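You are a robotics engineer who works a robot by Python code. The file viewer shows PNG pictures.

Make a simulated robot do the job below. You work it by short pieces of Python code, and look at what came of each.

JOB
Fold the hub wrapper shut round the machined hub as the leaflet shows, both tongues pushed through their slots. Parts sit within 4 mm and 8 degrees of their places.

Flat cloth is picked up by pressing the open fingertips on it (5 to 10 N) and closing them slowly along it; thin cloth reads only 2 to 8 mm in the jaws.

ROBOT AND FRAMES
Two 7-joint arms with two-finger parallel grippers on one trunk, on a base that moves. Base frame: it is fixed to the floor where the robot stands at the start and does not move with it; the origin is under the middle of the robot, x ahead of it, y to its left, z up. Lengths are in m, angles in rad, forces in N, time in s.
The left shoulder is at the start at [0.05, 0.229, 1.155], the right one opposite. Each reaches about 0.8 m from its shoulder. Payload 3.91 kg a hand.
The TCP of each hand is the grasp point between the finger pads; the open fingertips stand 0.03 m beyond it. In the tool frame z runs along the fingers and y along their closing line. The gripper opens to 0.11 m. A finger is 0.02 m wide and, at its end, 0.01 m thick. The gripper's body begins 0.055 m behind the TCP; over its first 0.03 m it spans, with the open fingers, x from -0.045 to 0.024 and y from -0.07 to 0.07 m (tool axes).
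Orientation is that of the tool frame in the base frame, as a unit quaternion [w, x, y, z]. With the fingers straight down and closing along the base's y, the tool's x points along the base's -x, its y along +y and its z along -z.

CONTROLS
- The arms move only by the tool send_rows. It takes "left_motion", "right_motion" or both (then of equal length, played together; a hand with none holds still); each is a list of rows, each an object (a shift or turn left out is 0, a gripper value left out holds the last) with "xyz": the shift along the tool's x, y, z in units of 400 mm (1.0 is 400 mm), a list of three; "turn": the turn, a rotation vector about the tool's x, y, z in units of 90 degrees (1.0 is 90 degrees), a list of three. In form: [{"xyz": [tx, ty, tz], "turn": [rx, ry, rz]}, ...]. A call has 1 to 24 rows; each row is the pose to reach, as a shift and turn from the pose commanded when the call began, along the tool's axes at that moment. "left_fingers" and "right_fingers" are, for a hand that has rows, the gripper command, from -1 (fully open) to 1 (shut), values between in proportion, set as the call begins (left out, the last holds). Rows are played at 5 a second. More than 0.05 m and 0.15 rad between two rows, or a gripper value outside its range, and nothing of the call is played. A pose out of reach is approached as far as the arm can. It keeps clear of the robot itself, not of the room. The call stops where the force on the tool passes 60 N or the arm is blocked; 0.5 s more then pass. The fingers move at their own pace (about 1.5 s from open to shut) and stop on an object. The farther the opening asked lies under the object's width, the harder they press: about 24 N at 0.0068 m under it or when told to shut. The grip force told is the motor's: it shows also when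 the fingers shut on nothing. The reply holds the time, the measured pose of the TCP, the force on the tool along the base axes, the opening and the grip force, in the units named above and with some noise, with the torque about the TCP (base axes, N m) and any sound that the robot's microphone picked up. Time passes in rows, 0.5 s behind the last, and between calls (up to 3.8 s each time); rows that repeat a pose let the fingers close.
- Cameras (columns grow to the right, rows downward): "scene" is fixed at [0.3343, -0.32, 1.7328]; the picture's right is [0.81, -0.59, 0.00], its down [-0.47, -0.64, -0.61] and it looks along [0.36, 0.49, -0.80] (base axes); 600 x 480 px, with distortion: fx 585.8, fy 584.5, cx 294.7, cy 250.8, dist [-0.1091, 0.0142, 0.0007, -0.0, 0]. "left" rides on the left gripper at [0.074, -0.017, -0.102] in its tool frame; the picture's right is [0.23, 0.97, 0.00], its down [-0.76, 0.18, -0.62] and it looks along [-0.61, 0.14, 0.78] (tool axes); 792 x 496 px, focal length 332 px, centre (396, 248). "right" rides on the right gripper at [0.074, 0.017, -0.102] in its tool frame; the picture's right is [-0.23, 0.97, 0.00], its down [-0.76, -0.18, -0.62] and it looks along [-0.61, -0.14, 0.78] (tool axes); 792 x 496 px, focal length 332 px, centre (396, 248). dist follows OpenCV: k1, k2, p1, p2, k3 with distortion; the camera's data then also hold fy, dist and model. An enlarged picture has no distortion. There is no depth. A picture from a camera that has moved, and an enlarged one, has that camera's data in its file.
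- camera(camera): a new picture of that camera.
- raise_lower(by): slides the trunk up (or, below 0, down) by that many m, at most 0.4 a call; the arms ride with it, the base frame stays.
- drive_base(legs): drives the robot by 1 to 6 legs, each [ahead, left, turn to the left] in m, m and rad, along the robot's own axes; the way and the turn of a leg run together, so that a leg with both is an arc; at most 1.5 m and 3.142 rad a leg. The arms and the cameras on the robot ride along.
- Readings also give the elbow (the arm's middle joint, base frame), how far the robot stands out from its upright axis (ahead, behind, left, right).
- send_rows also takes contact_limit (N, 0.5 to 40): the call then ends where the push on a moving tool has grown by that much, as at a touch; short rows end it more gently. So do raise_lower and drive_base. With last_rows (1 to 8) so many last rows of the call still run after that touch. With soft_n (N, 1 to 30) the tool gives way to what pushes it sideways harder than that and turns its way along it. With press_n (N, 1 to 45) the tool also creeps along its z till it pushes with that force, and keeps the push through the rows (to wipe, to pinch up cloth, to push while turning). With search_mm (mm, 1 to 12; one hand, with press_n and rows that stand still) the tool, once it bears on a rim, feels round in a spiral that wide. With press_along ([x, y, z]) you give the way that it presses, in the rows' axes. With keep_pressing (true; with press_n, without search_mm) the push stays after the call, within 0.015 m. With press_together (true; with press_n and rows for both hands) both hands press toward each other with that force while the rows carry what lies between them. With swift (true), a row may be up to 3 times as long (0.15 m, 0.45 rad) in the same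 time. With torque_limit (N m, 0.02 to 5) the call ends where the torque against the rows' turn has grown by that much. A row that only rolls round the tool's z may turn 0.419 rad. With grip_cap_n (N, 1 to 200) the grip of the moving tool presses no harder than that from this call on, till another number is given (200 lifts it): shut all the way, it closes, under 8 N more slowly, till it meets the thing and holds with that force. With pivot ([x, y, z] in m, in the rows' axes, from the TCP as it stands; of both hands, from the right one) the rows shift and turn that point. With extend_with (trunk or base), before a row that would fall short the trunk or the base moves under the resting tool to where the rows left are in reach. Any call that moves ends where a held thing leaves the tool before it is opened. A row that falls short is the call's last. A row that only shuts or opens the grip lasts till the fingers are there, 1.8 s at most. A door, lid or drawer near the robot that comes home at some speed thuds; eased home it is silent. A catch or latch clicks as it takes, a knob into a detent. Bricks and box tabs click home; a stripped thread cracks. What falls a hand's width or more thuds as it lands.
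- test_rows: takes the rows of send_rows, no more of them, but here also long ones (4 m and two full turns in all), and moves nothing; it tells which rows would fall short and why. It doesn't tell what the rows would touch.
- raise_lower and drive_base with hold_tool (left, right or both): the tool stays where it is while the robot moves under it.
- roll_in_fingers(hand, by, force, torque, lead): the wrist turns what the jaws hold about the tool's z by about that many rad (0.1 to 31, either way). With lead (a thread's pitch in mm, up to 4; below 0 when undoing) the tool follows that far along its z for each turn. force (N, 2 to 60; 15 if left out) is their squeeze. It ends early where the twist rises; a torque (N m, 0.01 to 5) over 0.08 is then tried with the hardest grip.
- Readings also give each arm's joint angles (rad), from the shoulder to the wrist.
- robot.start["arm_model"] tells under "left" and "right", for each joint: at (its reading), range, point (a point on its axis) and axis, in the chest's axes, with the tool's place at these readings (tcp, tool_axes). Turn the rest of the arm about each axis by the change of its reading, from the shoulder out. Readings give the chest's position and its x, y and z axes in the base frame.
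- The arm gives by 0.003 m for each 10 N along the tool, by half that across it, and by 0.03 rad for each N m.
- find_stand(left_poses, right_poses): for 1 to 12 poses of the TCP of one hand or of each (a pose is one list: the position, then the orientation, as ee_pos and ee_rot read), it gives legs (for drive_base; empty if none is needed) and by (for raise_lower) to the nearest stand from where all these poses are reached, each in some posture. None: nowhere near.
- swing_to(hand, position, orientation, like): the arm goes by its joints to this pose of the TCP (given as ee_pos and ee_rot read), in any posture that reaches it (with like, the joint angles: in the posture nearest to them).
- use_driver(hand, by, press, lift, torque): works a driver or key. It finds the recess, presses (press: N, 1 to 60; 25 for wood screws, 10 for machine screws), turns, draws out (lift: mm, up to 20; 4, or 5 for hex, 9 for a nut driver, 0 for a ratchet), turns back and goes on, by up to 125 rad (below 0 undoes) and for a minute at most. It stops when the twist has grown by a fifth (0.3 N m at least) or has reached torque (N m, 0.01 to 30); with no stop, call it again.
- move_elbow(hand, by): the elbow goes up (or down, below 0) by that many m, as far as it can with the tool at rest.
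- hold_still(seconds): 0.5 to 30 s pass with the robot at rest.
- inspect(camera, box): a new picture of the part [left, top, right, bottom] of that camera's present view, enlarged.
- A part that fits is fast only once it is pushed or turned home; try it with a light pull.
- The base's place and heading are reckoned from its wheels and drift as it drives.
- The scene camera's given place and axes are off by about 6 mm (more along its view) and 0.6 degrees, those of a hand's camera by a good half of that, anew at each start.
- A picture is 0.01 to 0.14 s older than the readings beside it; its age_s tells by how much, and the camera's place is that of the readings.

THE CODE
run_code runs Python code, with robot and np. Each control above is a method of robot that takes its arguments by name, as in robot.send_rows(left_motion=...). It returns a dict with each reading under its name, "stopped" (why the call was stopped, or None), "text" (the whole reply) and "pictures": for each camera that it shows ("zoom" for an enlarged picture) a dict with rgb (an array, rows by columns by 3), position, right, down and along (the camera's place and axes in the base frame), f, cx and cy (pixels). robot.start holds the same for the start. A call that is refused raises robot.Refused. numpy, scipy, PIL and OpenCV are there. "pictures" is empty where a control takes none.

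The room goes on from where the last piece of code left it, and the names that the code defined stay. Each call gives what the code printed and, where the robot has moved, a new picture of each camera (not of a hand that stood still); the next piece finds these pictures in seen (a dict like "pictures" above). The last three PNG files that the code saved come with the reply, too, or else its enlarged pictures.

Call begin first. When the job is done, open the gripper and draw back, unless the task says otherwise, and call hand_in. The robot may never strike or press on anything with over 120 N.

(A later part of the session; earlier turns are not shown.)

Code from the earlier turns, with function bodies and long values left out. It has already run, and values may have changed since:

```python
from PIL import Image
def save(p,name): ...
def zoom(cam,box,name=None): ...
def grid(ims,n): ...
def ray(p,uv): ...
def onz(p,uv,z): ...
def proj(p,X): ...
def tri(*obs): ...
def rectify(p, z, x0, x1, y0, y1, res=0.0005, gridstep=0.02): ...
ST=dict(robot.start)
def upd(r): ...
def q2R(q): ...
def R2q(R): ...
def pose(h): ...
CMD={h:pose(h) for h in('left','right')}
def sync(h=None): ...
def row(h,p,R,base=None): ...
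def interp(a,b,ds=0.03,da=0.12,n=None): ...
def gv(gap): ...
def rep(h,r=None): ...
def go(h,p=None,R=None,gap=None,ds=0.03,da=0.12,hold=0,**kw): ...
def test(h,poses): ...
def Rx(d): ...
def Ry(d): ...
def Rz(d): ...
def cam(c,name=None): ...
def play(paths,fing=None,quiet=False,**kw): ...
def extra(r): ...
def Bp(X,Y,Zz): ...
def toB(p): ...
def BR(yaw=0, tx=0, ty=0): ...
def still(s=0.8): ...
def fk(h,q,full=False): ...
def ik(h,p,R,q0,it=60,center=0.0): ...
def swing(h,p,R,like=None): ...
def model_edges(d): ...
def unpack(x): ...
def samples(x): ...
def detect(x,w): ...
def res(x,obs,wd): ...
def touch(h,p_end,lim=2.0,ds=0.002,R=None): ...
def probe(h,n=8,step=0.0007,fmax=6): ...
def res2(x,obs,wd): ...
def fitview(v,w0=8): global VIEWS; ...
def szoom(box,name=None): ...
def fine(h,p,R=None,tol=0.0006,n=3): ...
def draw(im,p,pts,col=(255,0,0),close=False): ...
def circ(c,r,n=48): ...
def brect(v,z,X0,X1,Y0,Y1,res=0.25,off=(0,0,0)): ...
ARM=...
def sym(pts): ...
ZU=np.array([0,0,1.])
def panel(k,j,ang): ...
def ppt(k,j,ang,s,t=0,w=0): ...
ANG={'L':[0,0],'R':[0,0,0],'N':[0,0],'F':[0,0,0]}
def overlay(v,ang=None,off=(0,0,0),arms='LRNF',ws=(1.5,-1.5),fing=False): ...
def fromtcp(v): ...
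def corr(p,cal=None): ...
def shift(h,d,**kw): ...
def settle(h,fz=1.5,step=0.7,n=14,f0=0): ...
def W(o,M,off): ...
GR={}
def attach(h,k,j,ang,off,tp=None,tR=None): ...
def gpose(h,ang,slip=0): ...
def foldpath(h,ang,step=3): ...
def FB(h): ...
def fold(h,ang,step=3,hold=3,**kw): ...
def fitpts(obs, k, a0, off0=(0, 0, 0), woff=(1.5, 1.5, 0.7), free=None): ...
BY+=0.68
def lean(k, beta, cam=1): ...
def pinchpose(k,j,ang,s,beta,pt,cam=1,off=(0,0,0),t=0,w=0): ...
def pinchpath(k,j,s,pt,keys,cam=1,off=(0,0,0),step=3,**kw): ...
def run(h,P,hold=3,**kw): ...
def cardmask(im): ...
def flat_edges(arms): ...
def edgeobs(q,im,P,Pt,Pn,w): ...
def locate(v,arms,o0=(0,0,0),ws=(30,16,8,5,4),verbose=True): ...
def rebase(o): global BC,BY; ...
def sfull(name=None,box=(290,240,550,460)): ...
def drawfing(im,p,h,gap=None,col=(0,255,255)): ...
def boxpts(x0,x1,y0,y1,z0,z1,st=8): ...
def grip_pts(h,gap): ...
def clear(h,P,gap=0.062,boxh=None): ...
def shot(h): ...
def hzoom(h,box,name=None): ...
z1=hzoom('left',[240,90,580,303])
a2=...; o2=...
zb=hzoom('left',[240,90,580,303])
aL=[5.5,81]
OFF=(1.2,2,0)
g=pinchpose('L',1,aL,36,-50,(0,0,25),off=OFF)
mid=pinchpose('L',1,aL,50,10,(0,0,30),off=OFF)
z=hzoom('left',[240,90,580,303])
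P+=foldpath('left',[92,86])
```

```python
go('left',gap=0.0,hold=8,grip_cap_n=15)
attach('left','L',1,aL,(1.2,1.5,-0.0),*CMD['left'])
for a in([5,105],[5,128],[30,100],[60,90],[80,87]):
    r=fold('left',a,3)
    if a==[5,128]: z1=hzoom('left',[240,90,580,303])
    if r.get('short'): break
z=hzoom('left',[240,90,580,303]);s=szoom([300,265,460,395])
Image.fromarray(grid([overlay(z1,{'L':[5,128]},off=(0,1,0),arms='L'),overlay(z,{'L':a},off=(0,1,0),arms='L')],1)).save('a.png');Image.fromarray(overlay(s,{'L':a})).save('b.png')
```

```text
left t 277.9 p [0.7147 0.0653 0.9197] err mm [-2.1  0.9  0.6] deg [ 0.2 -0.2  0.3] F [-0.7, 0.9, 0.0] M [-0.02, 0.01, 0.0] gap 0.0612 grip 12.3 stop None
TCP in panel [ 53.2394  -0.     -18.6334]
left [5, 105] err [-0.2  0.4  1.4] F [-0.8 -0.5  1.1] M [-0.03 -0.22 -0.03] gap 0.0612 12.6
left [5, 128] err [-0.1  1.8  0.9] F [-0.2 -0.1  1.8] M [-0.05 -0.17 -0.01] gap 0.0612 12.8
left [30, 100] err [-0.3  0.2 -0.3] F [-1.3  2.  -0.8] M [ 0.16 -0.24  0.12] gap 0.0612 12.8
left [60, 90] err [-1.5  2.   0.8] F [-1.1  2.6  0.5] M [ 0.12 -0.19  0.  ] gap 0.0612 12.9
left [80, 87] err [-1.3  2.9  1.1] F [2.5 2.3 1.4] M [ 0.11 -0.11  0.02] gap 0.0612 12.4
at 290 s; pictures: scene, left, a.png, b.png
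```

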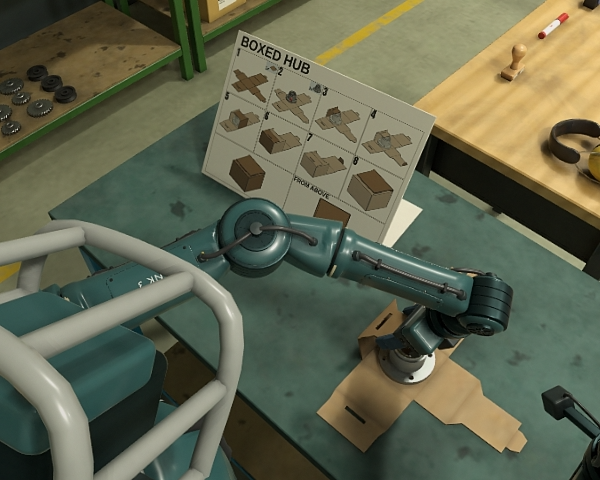

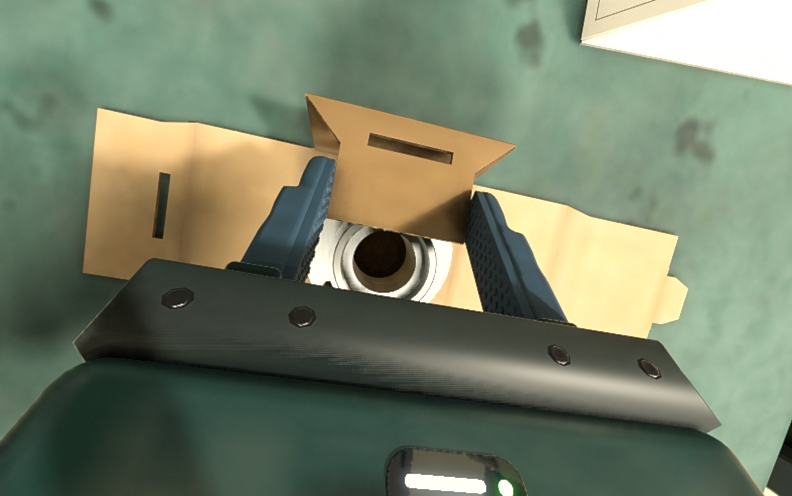

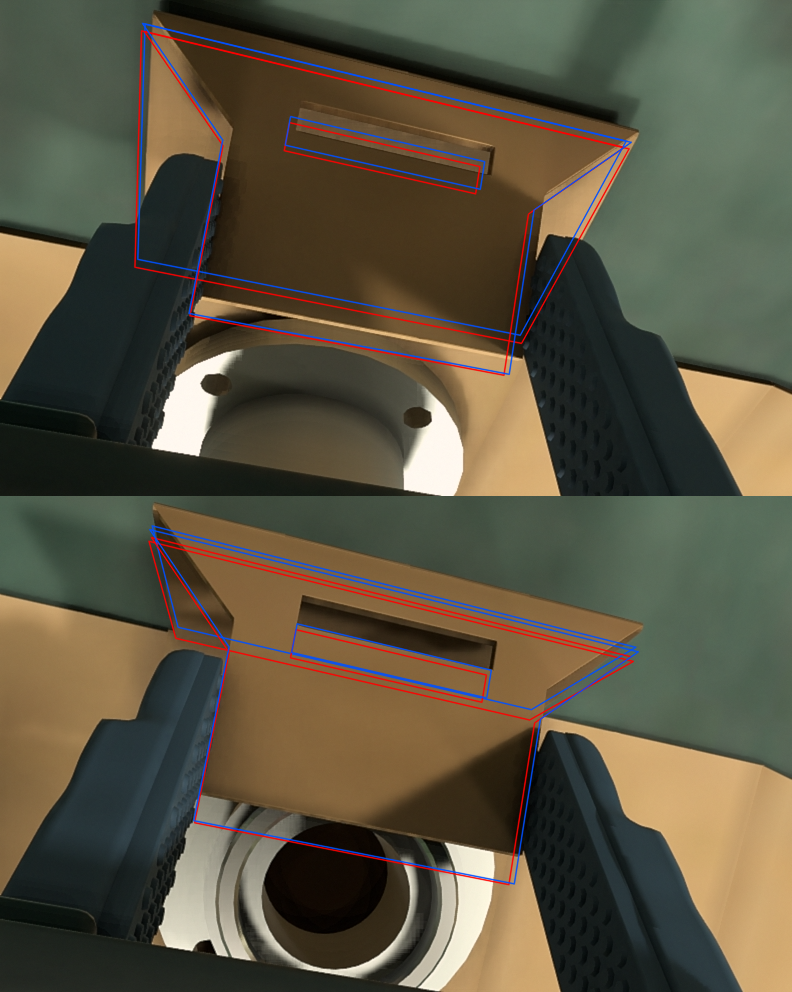

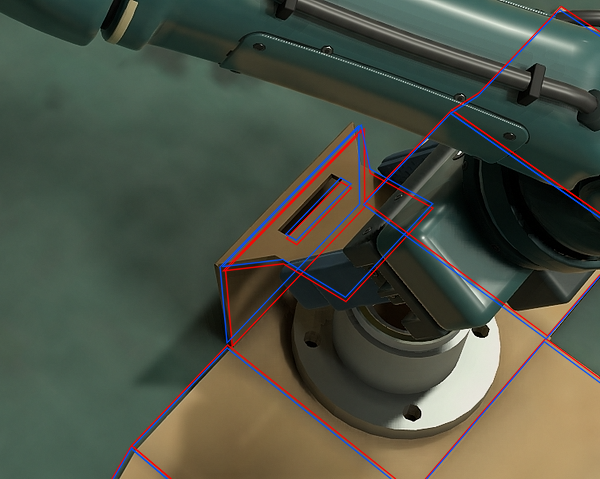

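```python
go('left',gap=0.085,hold=6)
go('left',Bp(0,30,150),BR(-90),ds=0.012,da=0.1);
go('left',Bp(-10,100,150),BR(-90),ds=0.02,da=0.1);still()
z=hzoom('left',[200,20,620,283]);s=szoom([300,265,460,395]);S=sfull()
o=locate(S,'RNF');rebase(o)
Image.fromarray(overlay(z,{'L':[48,90]},off=(0,1,0),arms='L',ws=(-1.5,))).save('a.png');Image.fromarray(overlay(s,{'L':[48,90]},ws=(-1.5,))).save('b.png')
```

```text
left t 292.3 p [ 0.7382 -0.0497  0.9495] err mm [-1.5  1.1  0.5] deg [ 0.2 -0.1  0.3] F [1.2, -0.2, 0.2] M [0.02, 0.03, -0.02] gap 0.0849 grip 0.0 stop None
left t 294.0 p [ 0.7341 -0.0368  1.0115] err mm [-1.5 -0.5  1.5] deg [ 0.1 -0.1  0. ] F [0.6, 0.4, -0.1] M [-0.03, -0.04, -0.05] gap 0.0849 grip 0.0 stop None
left t 295.2 p [0.7112 0.0299 1.0105] err mm [-1.  -0.5  0.5] deg [-0.1 -0.1  0. ] F [-0.8, -0.2, -1.1] M [0.03, 0.02, -0.01] gap 0.0849 grip 0.1 stop None
locate scene [-0.07 -1.44  0.56] res 0.12 n 228 of 228
box at [ 0.7417 -0.0671  0.86  ] 11.79
at 296 s; pictures: scene, left, a.png, b.png
```

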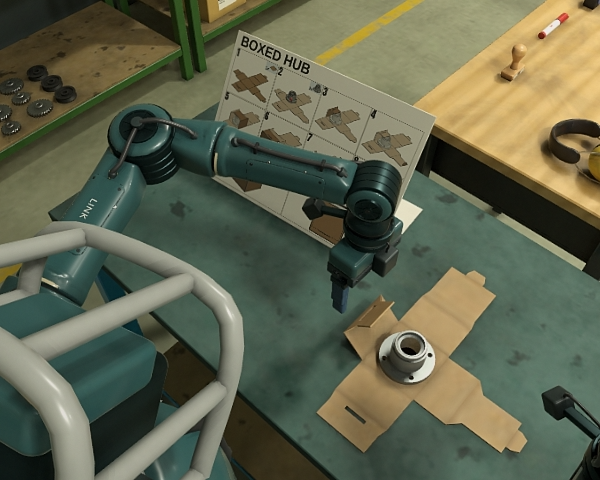

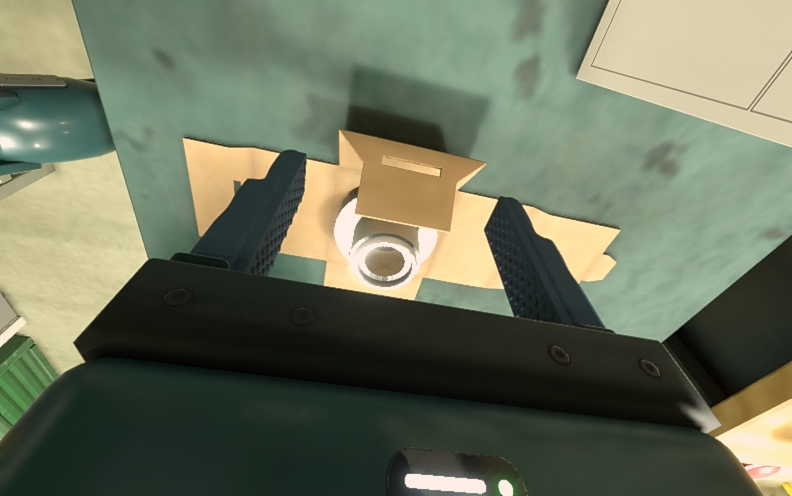

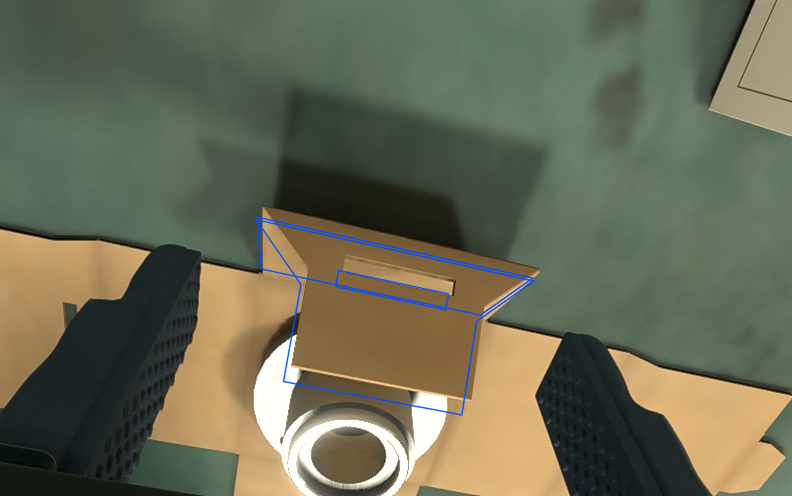

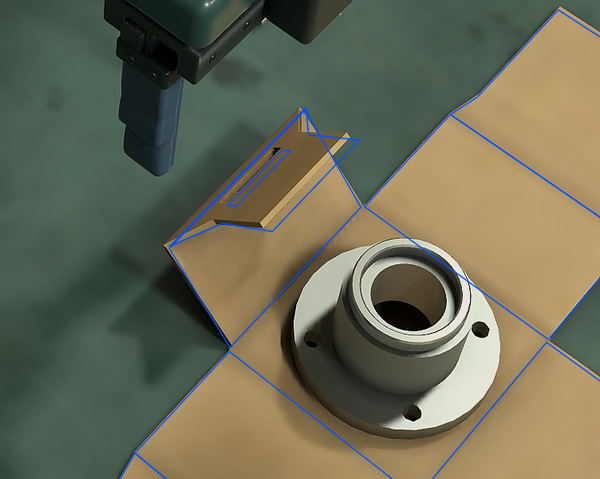

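```python
HE_=0.0
def panel(k,j,ang):
    A=ARM[k];u=A['u'];o=u*A['h']+(1.5+HE_)*ZU;th=0
    for i in range(j+1):
        th+=np.radians(ang[i]);d=np.cos(th)*u+np.sin(th)*ZU;n=-np.sin(th)*u+np.cos(th)*ZU
        if i<j: o=o+d*A['L'][i]
    return o-HE_*n,np.stack([d,np.cross(n,d),n],1)
for HE_ in(0,1.5):
    a,o_=fitpts([(s,(1,51.6,30.9,-1.5),(261,222)),(s,(1,51.6,-30.9,-1.5),(345,132)),(s,(1,51.6,30.9,1.5),(265,228)),(s,(1,51.6,-30.9,1.5),(349,137)),(s,(1,11,19.4,-1.5),(220,199)),(s,(1,18.4,30.9,-1.5),(215,218))],'L',[48,90],woff=(.2,.2,.1))
    oz=locate(z,'RNF',ws=(12,8,5,4))
    a2,o2=fitpts([(z,(1,51.6,30.9,-1.5),(292,365)),(z,(1,51.6,-30.9,-1.5),(470,398)),(z,(1,11,19.4,-1.5),(346,256)),(z,(1,11,-19.4,-1.5),(455,280))],'L',a,oz,woff=(.3,.3,.1))
HE_=0
s2=szoom([335,295,405,365]);
Image.fromarray(grid([s2['rgb'],overlay(s2,{'L':a})],2)).save('a.png')
```

```text
ang [43.6 89.7] off [ 0.1  0.  -0. ] res px [-0.9  0.3  2.4 -0.6 -1.4 -0.2  1.8 -0.3  0.1  3.2 -1.3  1.5]
locate left [ 3.46 -0.65 -0.09] res 0.16 n 24 of 228
ang [41.  95.6] off [ 2.3 -0.7 -0. ] res px [ 1.   0.2 -0.   1.   1.2 -0.2  0.9 -0.5]
ang [43.1 92.9] off [-0. -0.  0.] res px [-0.   0.4  3.3 -0.6 -0.7 -0.1  2.5 -0.2 -1.2  0.1 -2.2 -1.1]
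locate left [ 3.46 -0.65 -0.09] res 0.16 n 24 of 228
ang [40.3 98.4] off [ 2.1 -0.7 -0. ] res px [ 0.4  1.1 -0.   2.   1.3 -1.1  2.1 -1.1]
at 296 s; pictures: a.png
```

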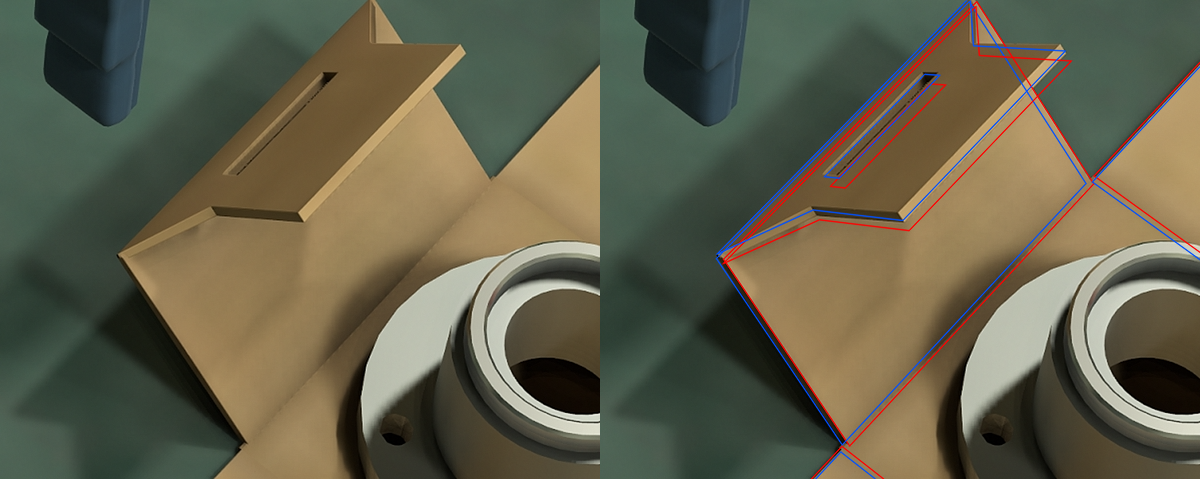

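```python
def pushpose(k,a1,s,beta,off,cam=1): return pinchpose(k,0,[a1,0,0],s,beta,(-10*cam,0,30),cam,off,w=-1.5)
OFF=(2,0,0)
g=pushpose('L',30,46,-40,OFF)
up=(g[0]+Rz(BY)@np.array([0,0.03,0.06]),g[1]);g0=(g[0]+Rz(BY)@np.array([0,0.03,0.005]),g[1])
P=interp(CMD['left'],up,0.02,0.1)+interp(up,g0,0.01)+interp(g0,g,0.01);clear('left',P)
run('left',P,fing={'left':gv(0.05)},grip_cap_n=200)
for a0,a1 in((30,60),(60,80),(80,90)):
    run('left',[pushpose('L',a,46,-40,OFF) for a in np.linspace(a0,a1,int((a1-a0)/2.5)+1)[1:]])
s=szoom([335,295,455,390]);z=hzoom('left',[200,20,620,283])
Image.fromarray(overlay(z,{'L':[90,90]},off=OFF,arms='L',ws=(-1.5,))).save('a.png');Image.fromarray(overlay(s,{'L':[90,90]},ws=(-1.5,))).save('b.png')
```

```text
clear (table,hub) {'fing': (10, 52), 'body': (66, 106), 'cam': (43, 179), 'wrist': (110, 181)}
left [  1.2 118.9  41.7] err [-0.8  0.4  1.9] F [-0.2 -1.1 -0.9] M [ 0.   -0.03  0.01] gap 0.0501 0.1
left [  0.5 104.3  57.9] err [-1.5  2.1  0.8] F [-0.4  0.8 -0.4] M [ 0.02 -0.01  0.01] gap 0.0501 0.0
left [ 2.1 88.2 62.6] err [ 0.1  0.7 -0.5] F [ 0.4  1.5 -0.6] M [ 0.03 -0.01 -0.04] gap 0.0501 0.1
left [ 1.1 81.  65. ] err [-0.9  1.6  0.9] F [ 0.9  2.6 -0.4] M [-0.   -0.02  0.  ] gap 0.0501 0.1
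at 307 s; pictures: scene, left, a.png, b.png
```

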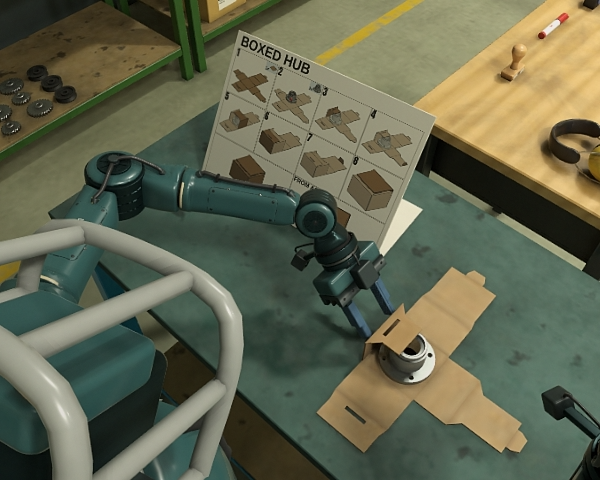

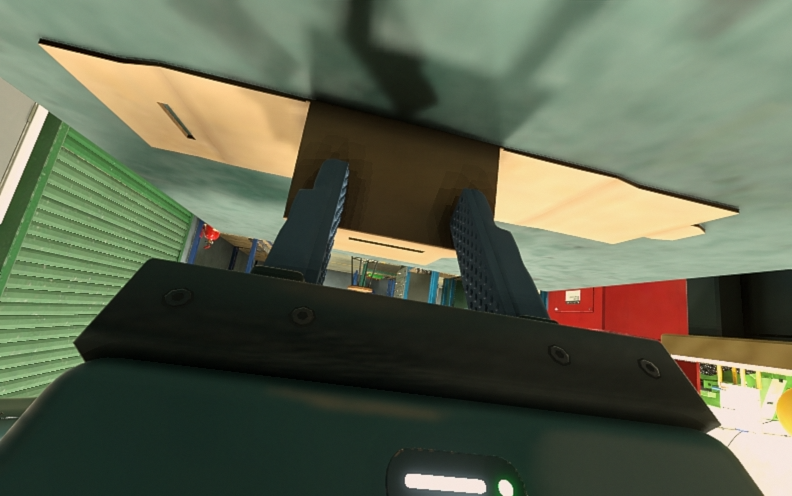

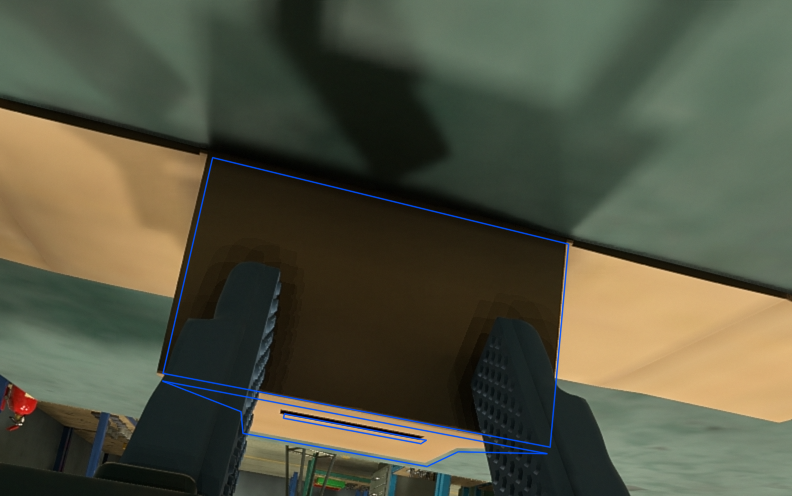

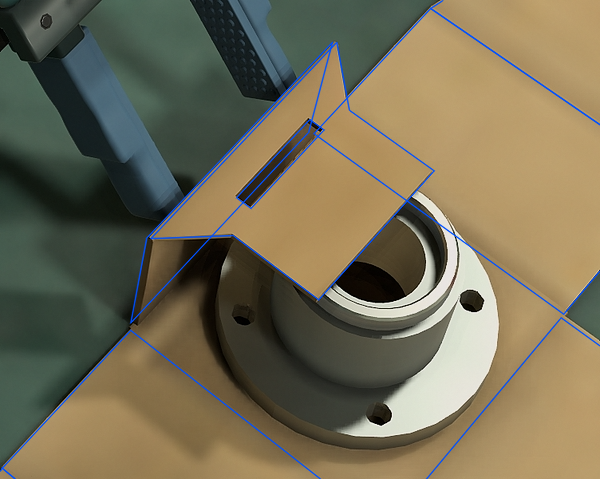

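```python
run('left',[pushpose('L',a,46,-40,OFF) for a in np.arange(92,104.1,2)],hold=6)
s1=szoom([335,295,455,390])
run('left',[pushpose('L',a,46,-40,OFF) for a in np.arange(100,44,-4)],hold=3)
s=szoom([335,295,455,390]);S=sfull();o=locate(S,'RNF');rebase(o)
Image.fromarray(grid([overlay(s1,{'L':[102,77]},ws=(-1.5,)),overlay(s,{'L':[68,88]},ws=(-1.5,))],2)).save('b.png')
```

```text
left [ 0.7 68.2 64.1] err [-1.3 -0.1  1.1] F [-0.4  1.4  0.6] M [ 0.    0.01 -0.03] gap 0.05 0.0
left [  1.1 109.6  51.8] err [-0.9 -0.2  0.6] F [ 0.2 -0.2  1.2] M [-0.   -0.01  0.  ] gap 0.0502 0.1
locate scene [-0.01 -0.06  0.02] res 0.12 n 223 of 228
box at [ 0.7417 -0.0672  0.86  ] 11.82
at 313 s; pictures: scene, left, b.png
```

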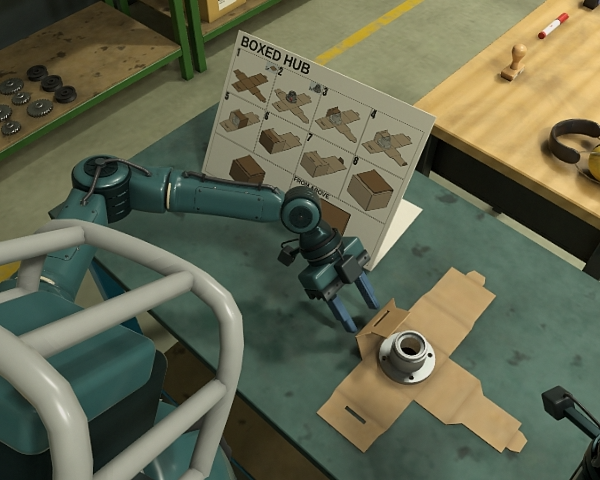

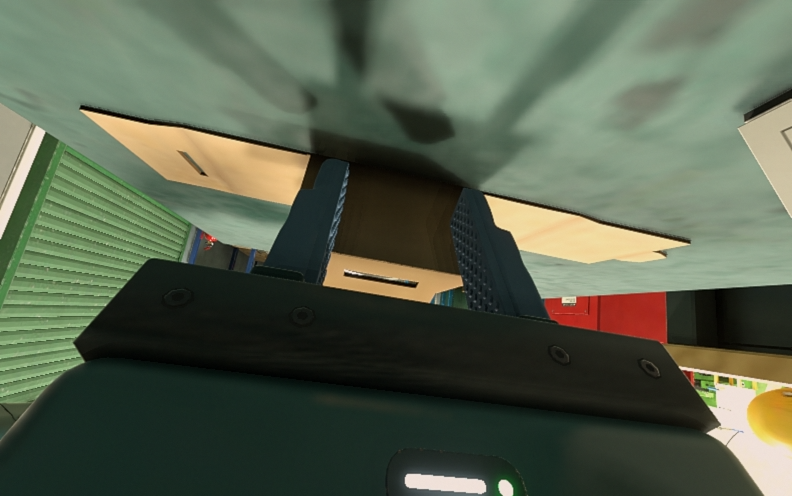

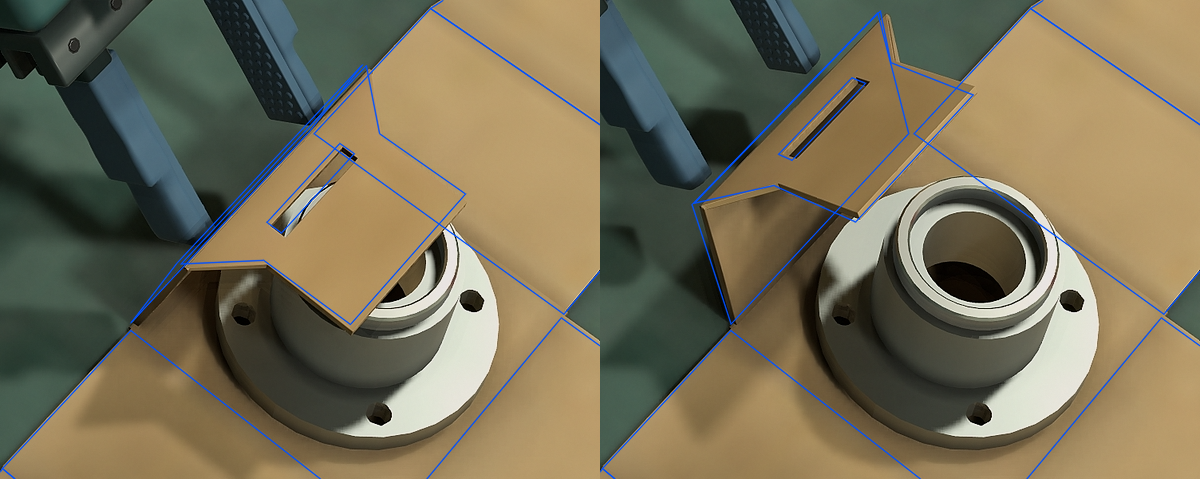

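```python
ANG['L']=[70,83]
shift('left',[0,40,40],ds=0.015,quiet=True);go('left',Bp(-60,230,150),lean('L',-20),ds=0.025)
print(ST['right_joint angles'])
for nm,ps in [('tongue0',pinchpose('R',2,[0,0,0],11,0,(0,0,28.5))),('tongue58',pinchpose('R',2,[0,0,58],11,58,(0,0,28.5))),('push',pinchpose('R',2,[0,0,120],17,-35,(-10,0,30))),
   ('g1',pinchpose('R',1,[3,52],70,55,(0,0,28.5))),('g2a',pinchpose('R',1,[3,28],70,-50,(0,0,18))),('g2b',pinchpose('R',1,[3,110],70,32,(0,0,18)))]:
    for q0 in([1.6,.7,-1.5,1.6,-1.5,1.6,2.5],[1.6,.7,-1.5,1.6,1.6,-1.6,-0.6]):
        q,e=ik('right',*ps,q0);print(nm,q.round(2),round(e,4))
```

```text
left t 315.8 p [0.6356 0.1466 1.0113] err mm [-0.2  0.9  1.3] deg [ 0.  -0.   0.1] F [0.0, -0.1, 0.3] M [0.03, 0.0, -0.01] gap 0.0502 grip 0.1 stop None
[1.812, 1.204, -1.513, 1.953, -1.379, 1.799, -0.787]
tongue0 [ 1.45  0.79 -1.6   1.54 -1.65  1.46  2.3 ] 0.0
tongue0 [ 1.45  0.79 -1.59  1.54  1.49 -1.46 -0.85] 0.0
tongue58 [ 1.53  0.22 -2.05  1.29 -1.97  1.99  2.61] 0.0
tongue58 [ 1.53  0.22 -2.04  1.29  1.17 -1.99 -0.53] 0.0
push [ 1.24  0.95 -1.37  1.41 -1.16  1.26  1.86] 0.0
push [ 1.24  0.95 -1.36  1.41  1.98 -1.26 -1.28] 0.0
g1 [ 1.69  0.09 -2.08  1.28 -1.75  1.99  2.64] 0.0
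g1 [ 1.69  0.09 -2.08  1.28  1.4  -1.99 -0.51] 0.0
g2a [ 1.15  0.94 -1.27  1.38 -0.95  1.22  1.75] 0.0002
g2a [ 1.14  0.94 -1.26  1.38  2.19 -1.22 -1.39] 0.0
g2b [ 1.63  0.18 -1.78  1.33 -1.72  1.89  2.65] 0.0001
g2b [ 1.62  0.19 -1.77  1.33  1.41 -1.9  -0.5 ] 0.0001
at 316 s; pictures: scene, left
```

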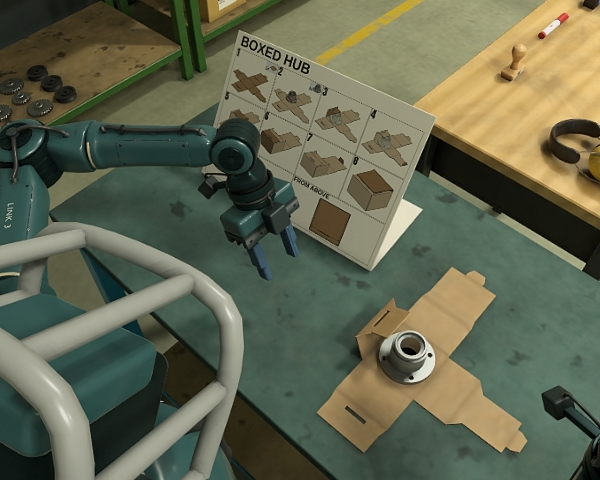

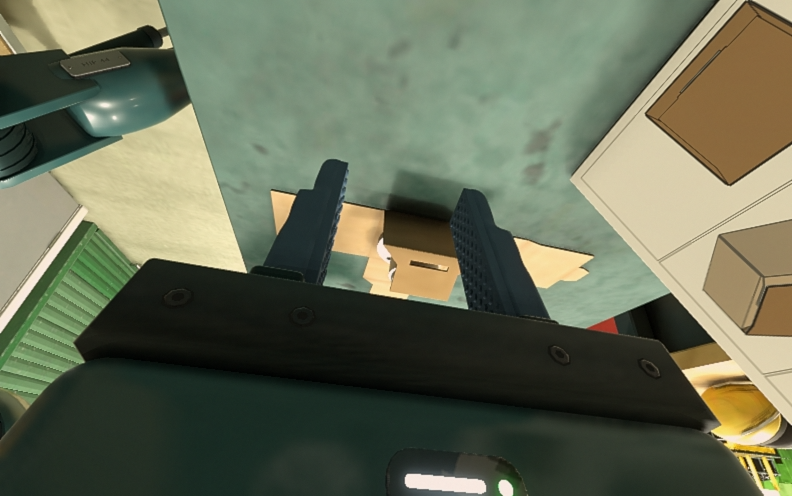

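```python
go('right',Bp(-20,-240,150),BR(-180),quiet=True,da=0.14)
go('right',Bp(0,-214,110),lean('R',0),gap=0.06,quiet=True,da=0.14)
go('right',Bp(0,-214,45),lean('R',0),ds=0.012,hold=3);print(ST['right_joint angles'])
z=hzoom('right',[240,70,580,283]);o=locate(z,'RNF',ws=(16,8,5,4));print(toB(z['tp']))
Image.fromarray(overlay(z,off=o,arms='R',ws=(1.5,),fing=True)).save('a.png')
```

```text
right t 323.0 p [ 0.7848 -0.2797  0.9041] err mm [-0.7 -3.1 -0.9] deg [ 0.   0.  -0.2] F [0.7, -0.1, -0.6] M [0.02, 0.0, 0.01] gap 0.0599 grip 0.1 stop None
[1.51, 0.799, -1.669, 1.55, -1.607, 1.428, 2.295]
locate right [ 0.79 -1.73 -0.4 ] res 0.61 n 21 of 228
[  -1.2935 -216.8507   44.1   ]
at 323 s; pictures: scene, right, a.png
```

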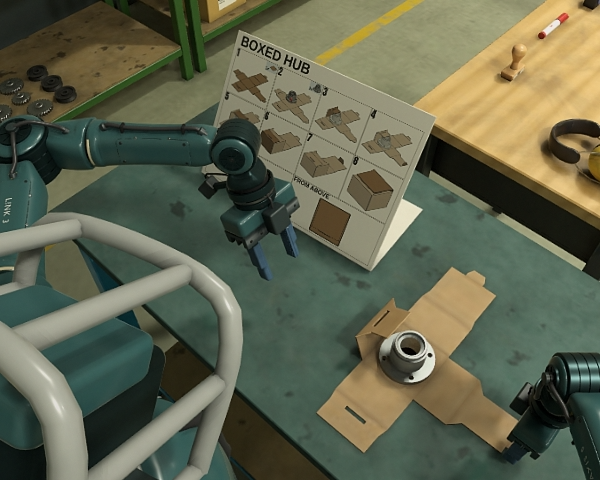

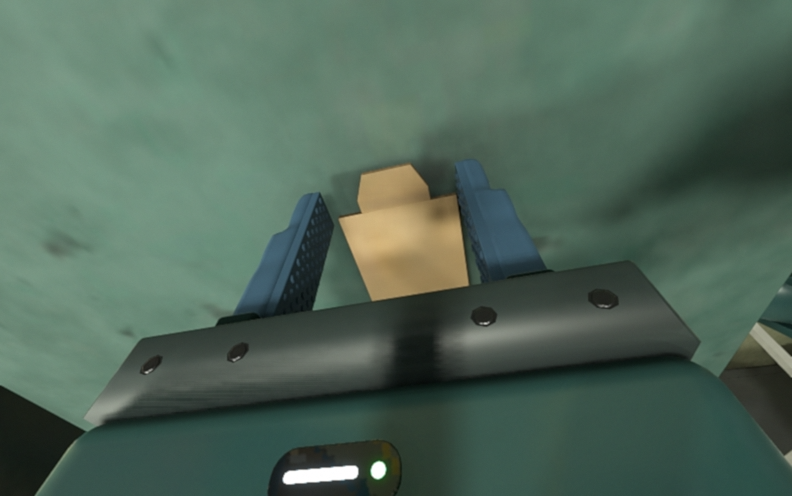

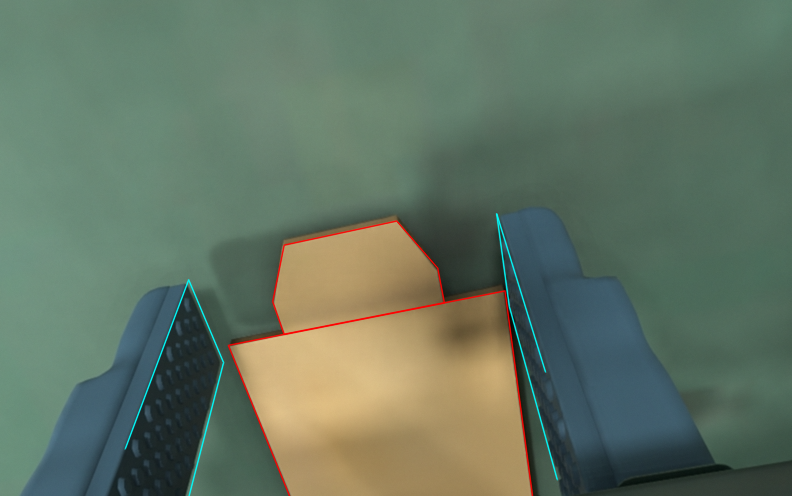

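```python
def inpanel(h,k,j,ang,off,pt=(0,0,30)):
    o,M=W(*panel(k,j,ang),off);tp,tR=pose(h);return (M.T@(tp+tR@np.array(pt)/1000-o)*1000).round(1)
shift('right',[0.6,0.6,-11.5],ds=0.004,hold=2,gap=0.05)
z=hzoom('right',[240,70,580,283]);o=locate(z,'RNF',o,ws=(16,8,5,4));print('tip in tongue frame',inpanel('right','R',2,[0,0,0],o))
settle('right',1.0)
z=hzoom('right',[240,70,580,283]);o=locate(z,'RNF',o,ws=(16,8,5,4));print('tip in tongue frame',inpanel('right','R',2,[0,0,0],o))
Image.fromarray(overlay(z,off=o,arms='R',ws=(1.5,),fing=True)).save('a.png')
```

```text
right t 324.1 p [ 0.7847 -0.2807  0.8933] err mm [-1.2 -4.8 -0.2] deg [ 0.1  0.1 -0.2] F [-0.8, -0.3, 0.5] M [0.01, 0.01, -0.02] gap 0.0498 grip 0.0 stop None
locate right [-0.49 -2.79 -0.05] res 0.06 n 9 of 228
tip in tongue frame [12.7 -1.   1.8]
settle 4 [  -0.4355 -215.1912   30.5   ] [-1.1, -0.2, 2.7]
locate right [ 1.11 -1.92 -0.34] res 0.11 n 12 of 228
tip in tongue frame [11.  -0.3 -1. ]
at 328 s; pictures: scene, right, a.png
```

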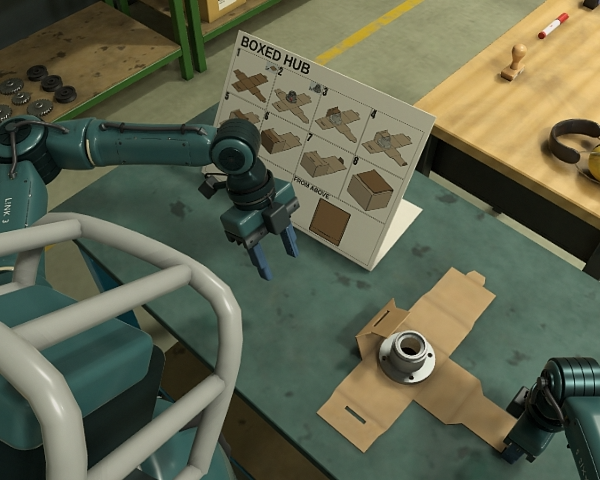

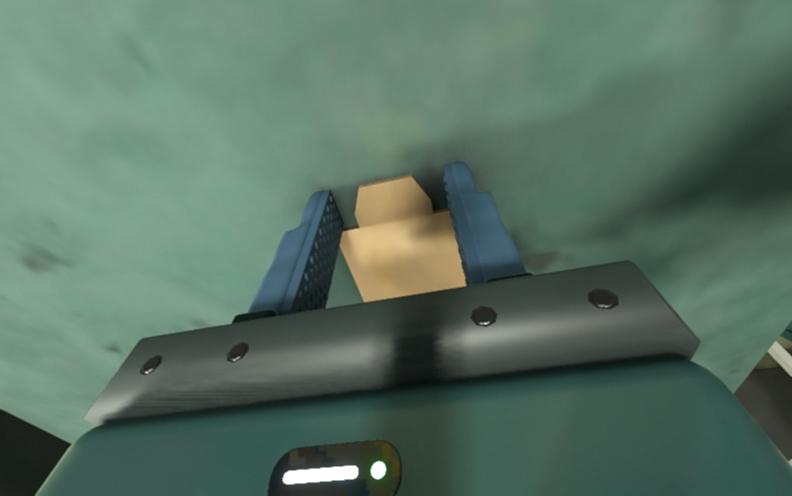

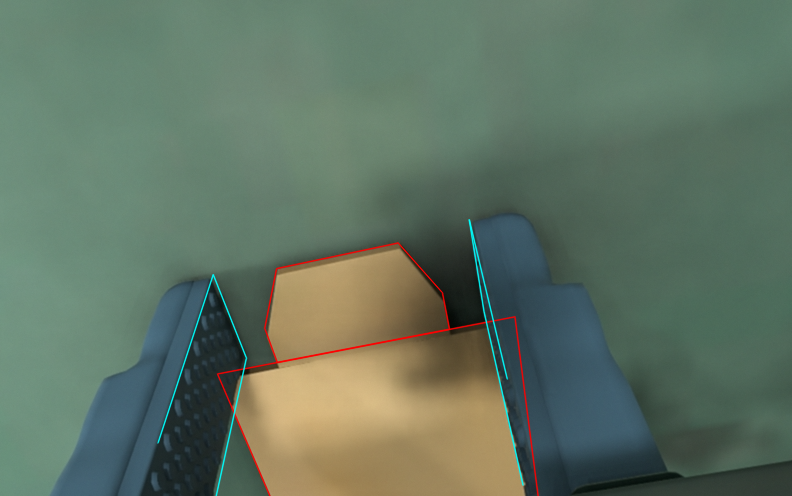

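```python
go('right',gap=0.0,hold=8,grip_cap_n=20)
def attach_rel(h,k,j,ang,tip,off=None,base=None):
    # tip: fingertip centre in the panel's frame (mm); chooses the offset so that the present commanded pose fits
    p,R=base or CMD[h];yaw=0 if off is None else off[2]
    o,M=W(*panel(k,j,ang),(0,0,yaw));d=(p+R@np.array([0,0,0.03]))-(o+M@np.array(tip)/1000);d=d@Rz(BY)*1000
    pp=p-np.array([0,0,d[2]/1000]);attach(h,k,j,ang,(d[0],d[1],yaw),pp,R);print('off',d.round(1))
if 0.03<ST['right_finger_gap']<0.04:
    attach_rel('right','R',2,[0,0,0],[12,0,-1.5])
    P=foldpath('right',[0,1.5,55]);clear('right',P,0.036)
    for a in([0,1.5,8],[0,1.5,30],[0,1.5,45],[0,1.5,55]):
        r=fold('right',a,2.5)
        if r.get('short'): break
z=hzoom('right',[240,70,580,283]);Image.fromarray(overlay(z,{'R':a},off=o,arms='R',ws=(1.5,),fing=True)).save('a.png');s=szoom([440,370,560,466],'b.png')
```

```text
right t 330.2 p [ 0.7853 -0.2779  0.8905] err mm [-0.6 -2.   0.5] deg [ 0.   0.  -0.2] F [-0.5, 0.3, 0.2] M [0.02, 0.03, 0.04] gap 0.0348 grip 19.3 stop None
TCP in panel [12.   0.  28.5]
off [ 0.6  0.9 -0. ]
clear (table,hub) {'fing': (0, 96), 'body': (22, 17), 'cam': (120, 115), 'wrist': (63, 17)}
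right [0, 1.5, 8] err [-0.6 -1.8 -0.2] F [-0.2  0.  -0.4] M [ 0.01 -0.06  0.04] gap 0.0348 19.2
right [0, 1.5, 30] err [-0.7 -1.7  0.6] F [ 0.3 -2.2  0.8] M [-0.06 -0.09 -0.02] gap 0.0348 18.9
right [0, 1.5, 45] err [-0.3 -2.4  1.4] F [ 1.2 -2.1  1.1] M [-0.07 -0.05 -0.03] gap 0.0348 18.3
right [0, 1.5, 55] err [-0.5 -2.9  0.5] F [0.9 1.1 0.8] M [ 0.01 -0.04 -0.01] gap 0.0348 19.2
at 338 s; pictures: scene, right, a.png, b.png
```

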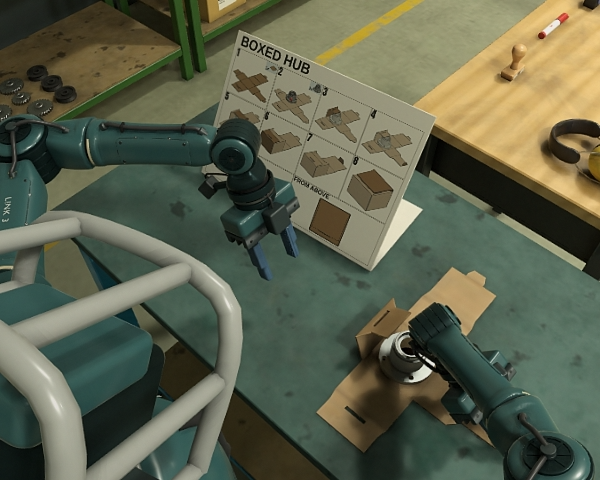

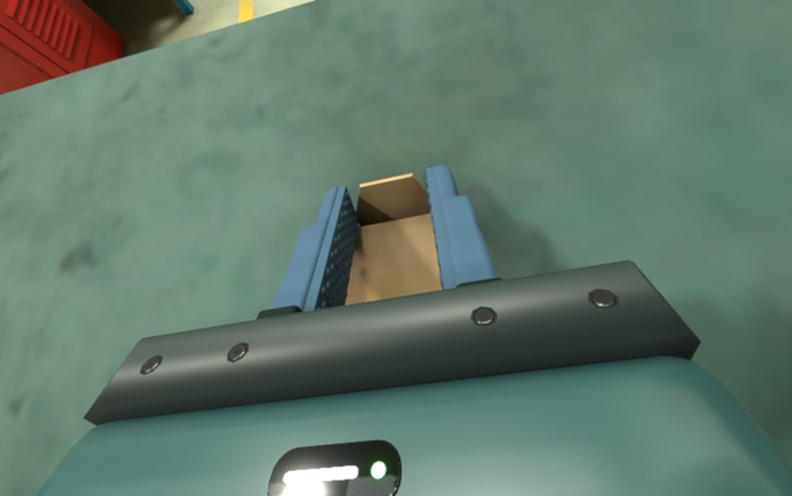

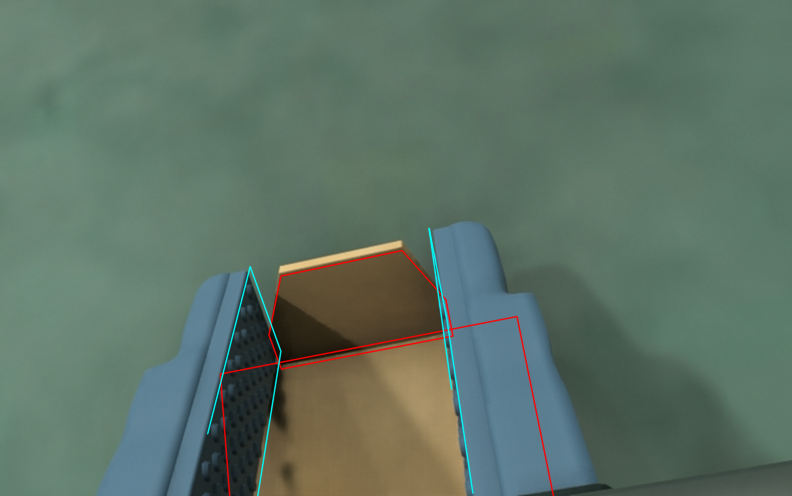

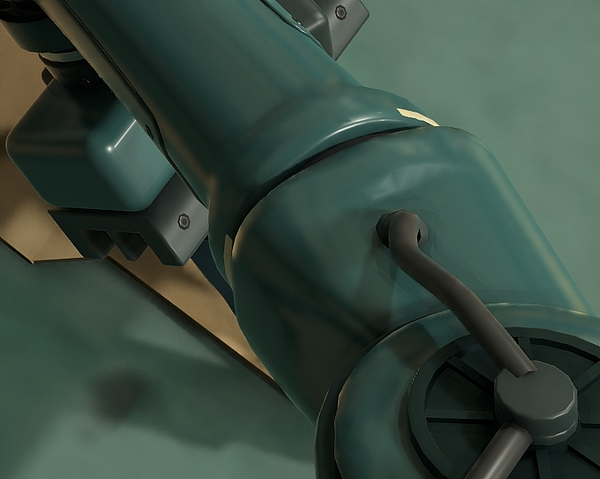

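```python
go('right',gap=0.06,hold=5)
a=pinchpose('R',2,[0,0,0],12,45,(0,0,30),w=25);b=pinchpose('R',2,[0,0,0],45,-20,(0,0,30),w=25)
P=interp(CMD['right'],a,0.008,0.1)+interp(a,b,0.012,0.1);run('right',P)
z=hzoom('right',[240,120,580,333]);S=sfull('b.png');o=locate(S,'NF');rebase(o)
Image.fromarray(overlay(z,{'R':[0,0,30]},off=(0,-2,0),arms='R',fing=True)).save('a.png')
```

```text
right t 339.4 p [ 0.7801 -0.2502  0.8901] err mm [ 0.1 -2.8  0.5] deg [-0.1  0.  -0.3] F [-0.3, -0.4, 0.4] M [0.02, 0.0, -0.03] gap 0.0599 grip 0.0 stop None
right [  -0.6 -259.1   52.9] err [-0.6 -1.5 -1.8] F [ 0.7 -0.9 -0.1] M [ 0.    0.02 -0.01] gap 0.0599 0.0
locate scene [-0.02 -0.03 -0.13] res 0.1 n 149 of 154
box at [ 0.7416 -0.0672  0.86  ] 11.69
at 343 s; pictures: scene, right, b.png, a.png
```

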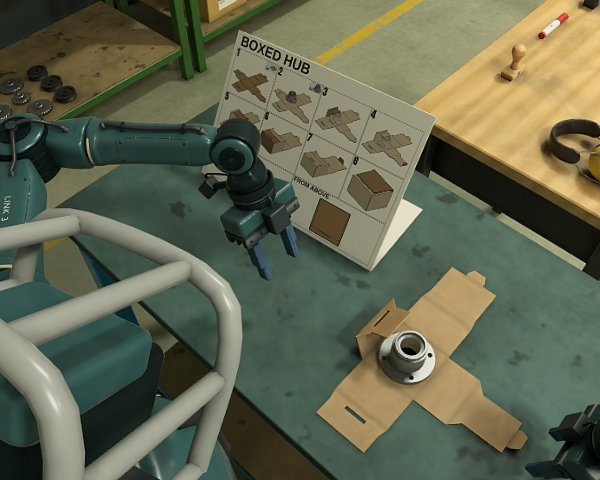

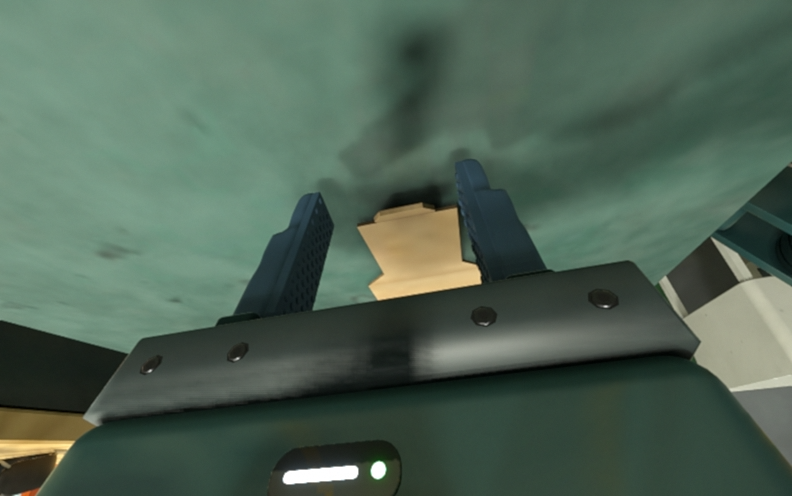

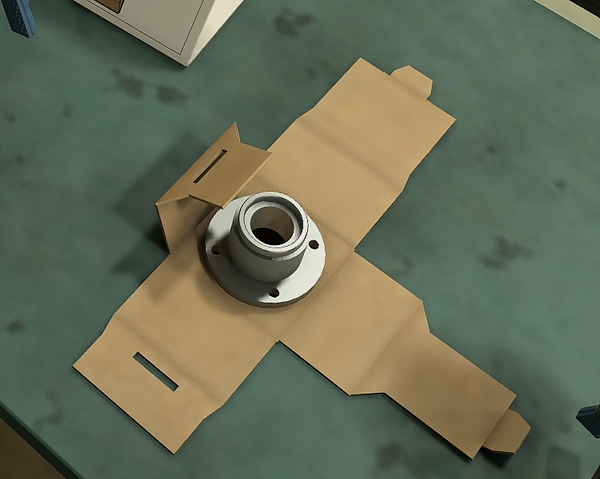

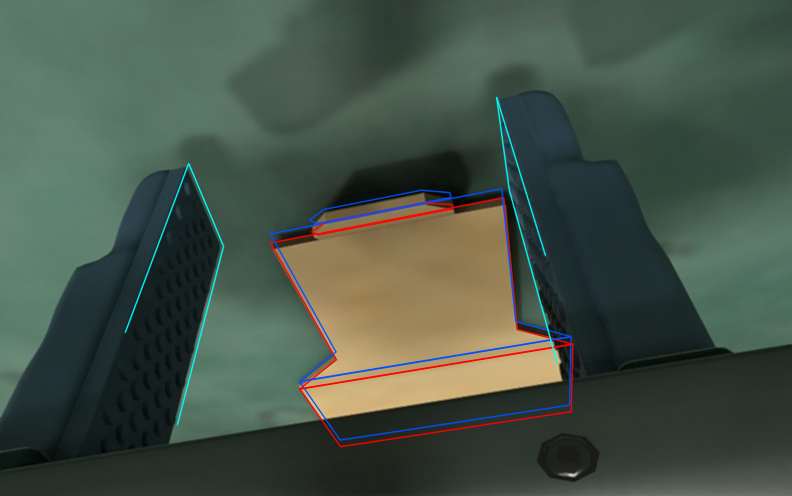

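```python
RL=lean('L',-12)
def tippose(P,R,pt=(0,0,30)): return Bp(*P)-R@np.array(pt)/1000,R
g=tippose((0,-140,12),RL);up=tippose((0,-140,110),RL);u0=tippose((-30,60,140),RL)
P=interp(CMD['left'],u0,0.025)+interp(u0,up,0.025)+interp(up,g,0.012);clear('left',P,0.0);test('left',P)
r=run('left',P,fing={'left':gv(0.02)});print(ST['left_joint angles'])
if not r.get('short'):
    shift('left',[0,0,-4],ds=0.002,quiet=True);settle('left',6,step=1.0)
z=hzoom('right',[240,120,580,333],'a.png')
```

```text
clear (table,hub) {'fing': (10, 67), 'body': (90, 78), 'cam': (107, 52), 'wrist': (160, 110)}
Traceback (most recent call last):
  File "code62", line 4, in <module>
    P=interp(CMD['left'],u0,0.025)+interp(u0,up,0.025)+interp(up,g,0.012);clear('left',P,0.0);test('left',P)
                                                                                              ~~~~^^^^^^^^^^
  File "code5", line 53, in test
    r=robot.test_rows(**{h+'_motion':[row(h,*x) for x in poses]});print(r['text']);return r
Refused: the rows must be a list of 1 to 24 entries
at 343 s; pictures: none, as the robot has not moved
```

```python
def test(h,poses):
    k=int(np.ceil(len(poses)/22));Q=poses[k-1::k]
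    if Q[-1] is not poses[-1]: Q=Q+[poses[-1]]
    r=robot.test_rows(**{h+'_motion':[row(h,*x) for x in Q]});print('test(%d rows):'%len(Q),r['text']);return 'every row' in r['text']
if test('left',P):
    r=run('left',P,fing={'left':gv(0.02)});print(ST['left_joint angles'])
    if not r.get('short'):
        shift('left',[0,0,-4],ds=0.002,quiet=True);settle('left',6,step=1.0)
z=hzoom('right',[240,120,580,333],'a.png')
```

```text
test(13 rows): every row is in reach
left [   0.5 -134.8   41.8] err [ 0.5 -1.   0.5] F [-0.1 -0.5 -0.6] M [-0.03 -0.04  0.02] gap 0.0198 0.0
[1.478, -0.29, -1.71, 0.752, 1.698, -1.248, -0.511]
settle 5 [  -0.1656 -133.8325   33.7   ] [2.4, -0.5, 6.1]
at 355 s; pictures: scene, left, a.png
```

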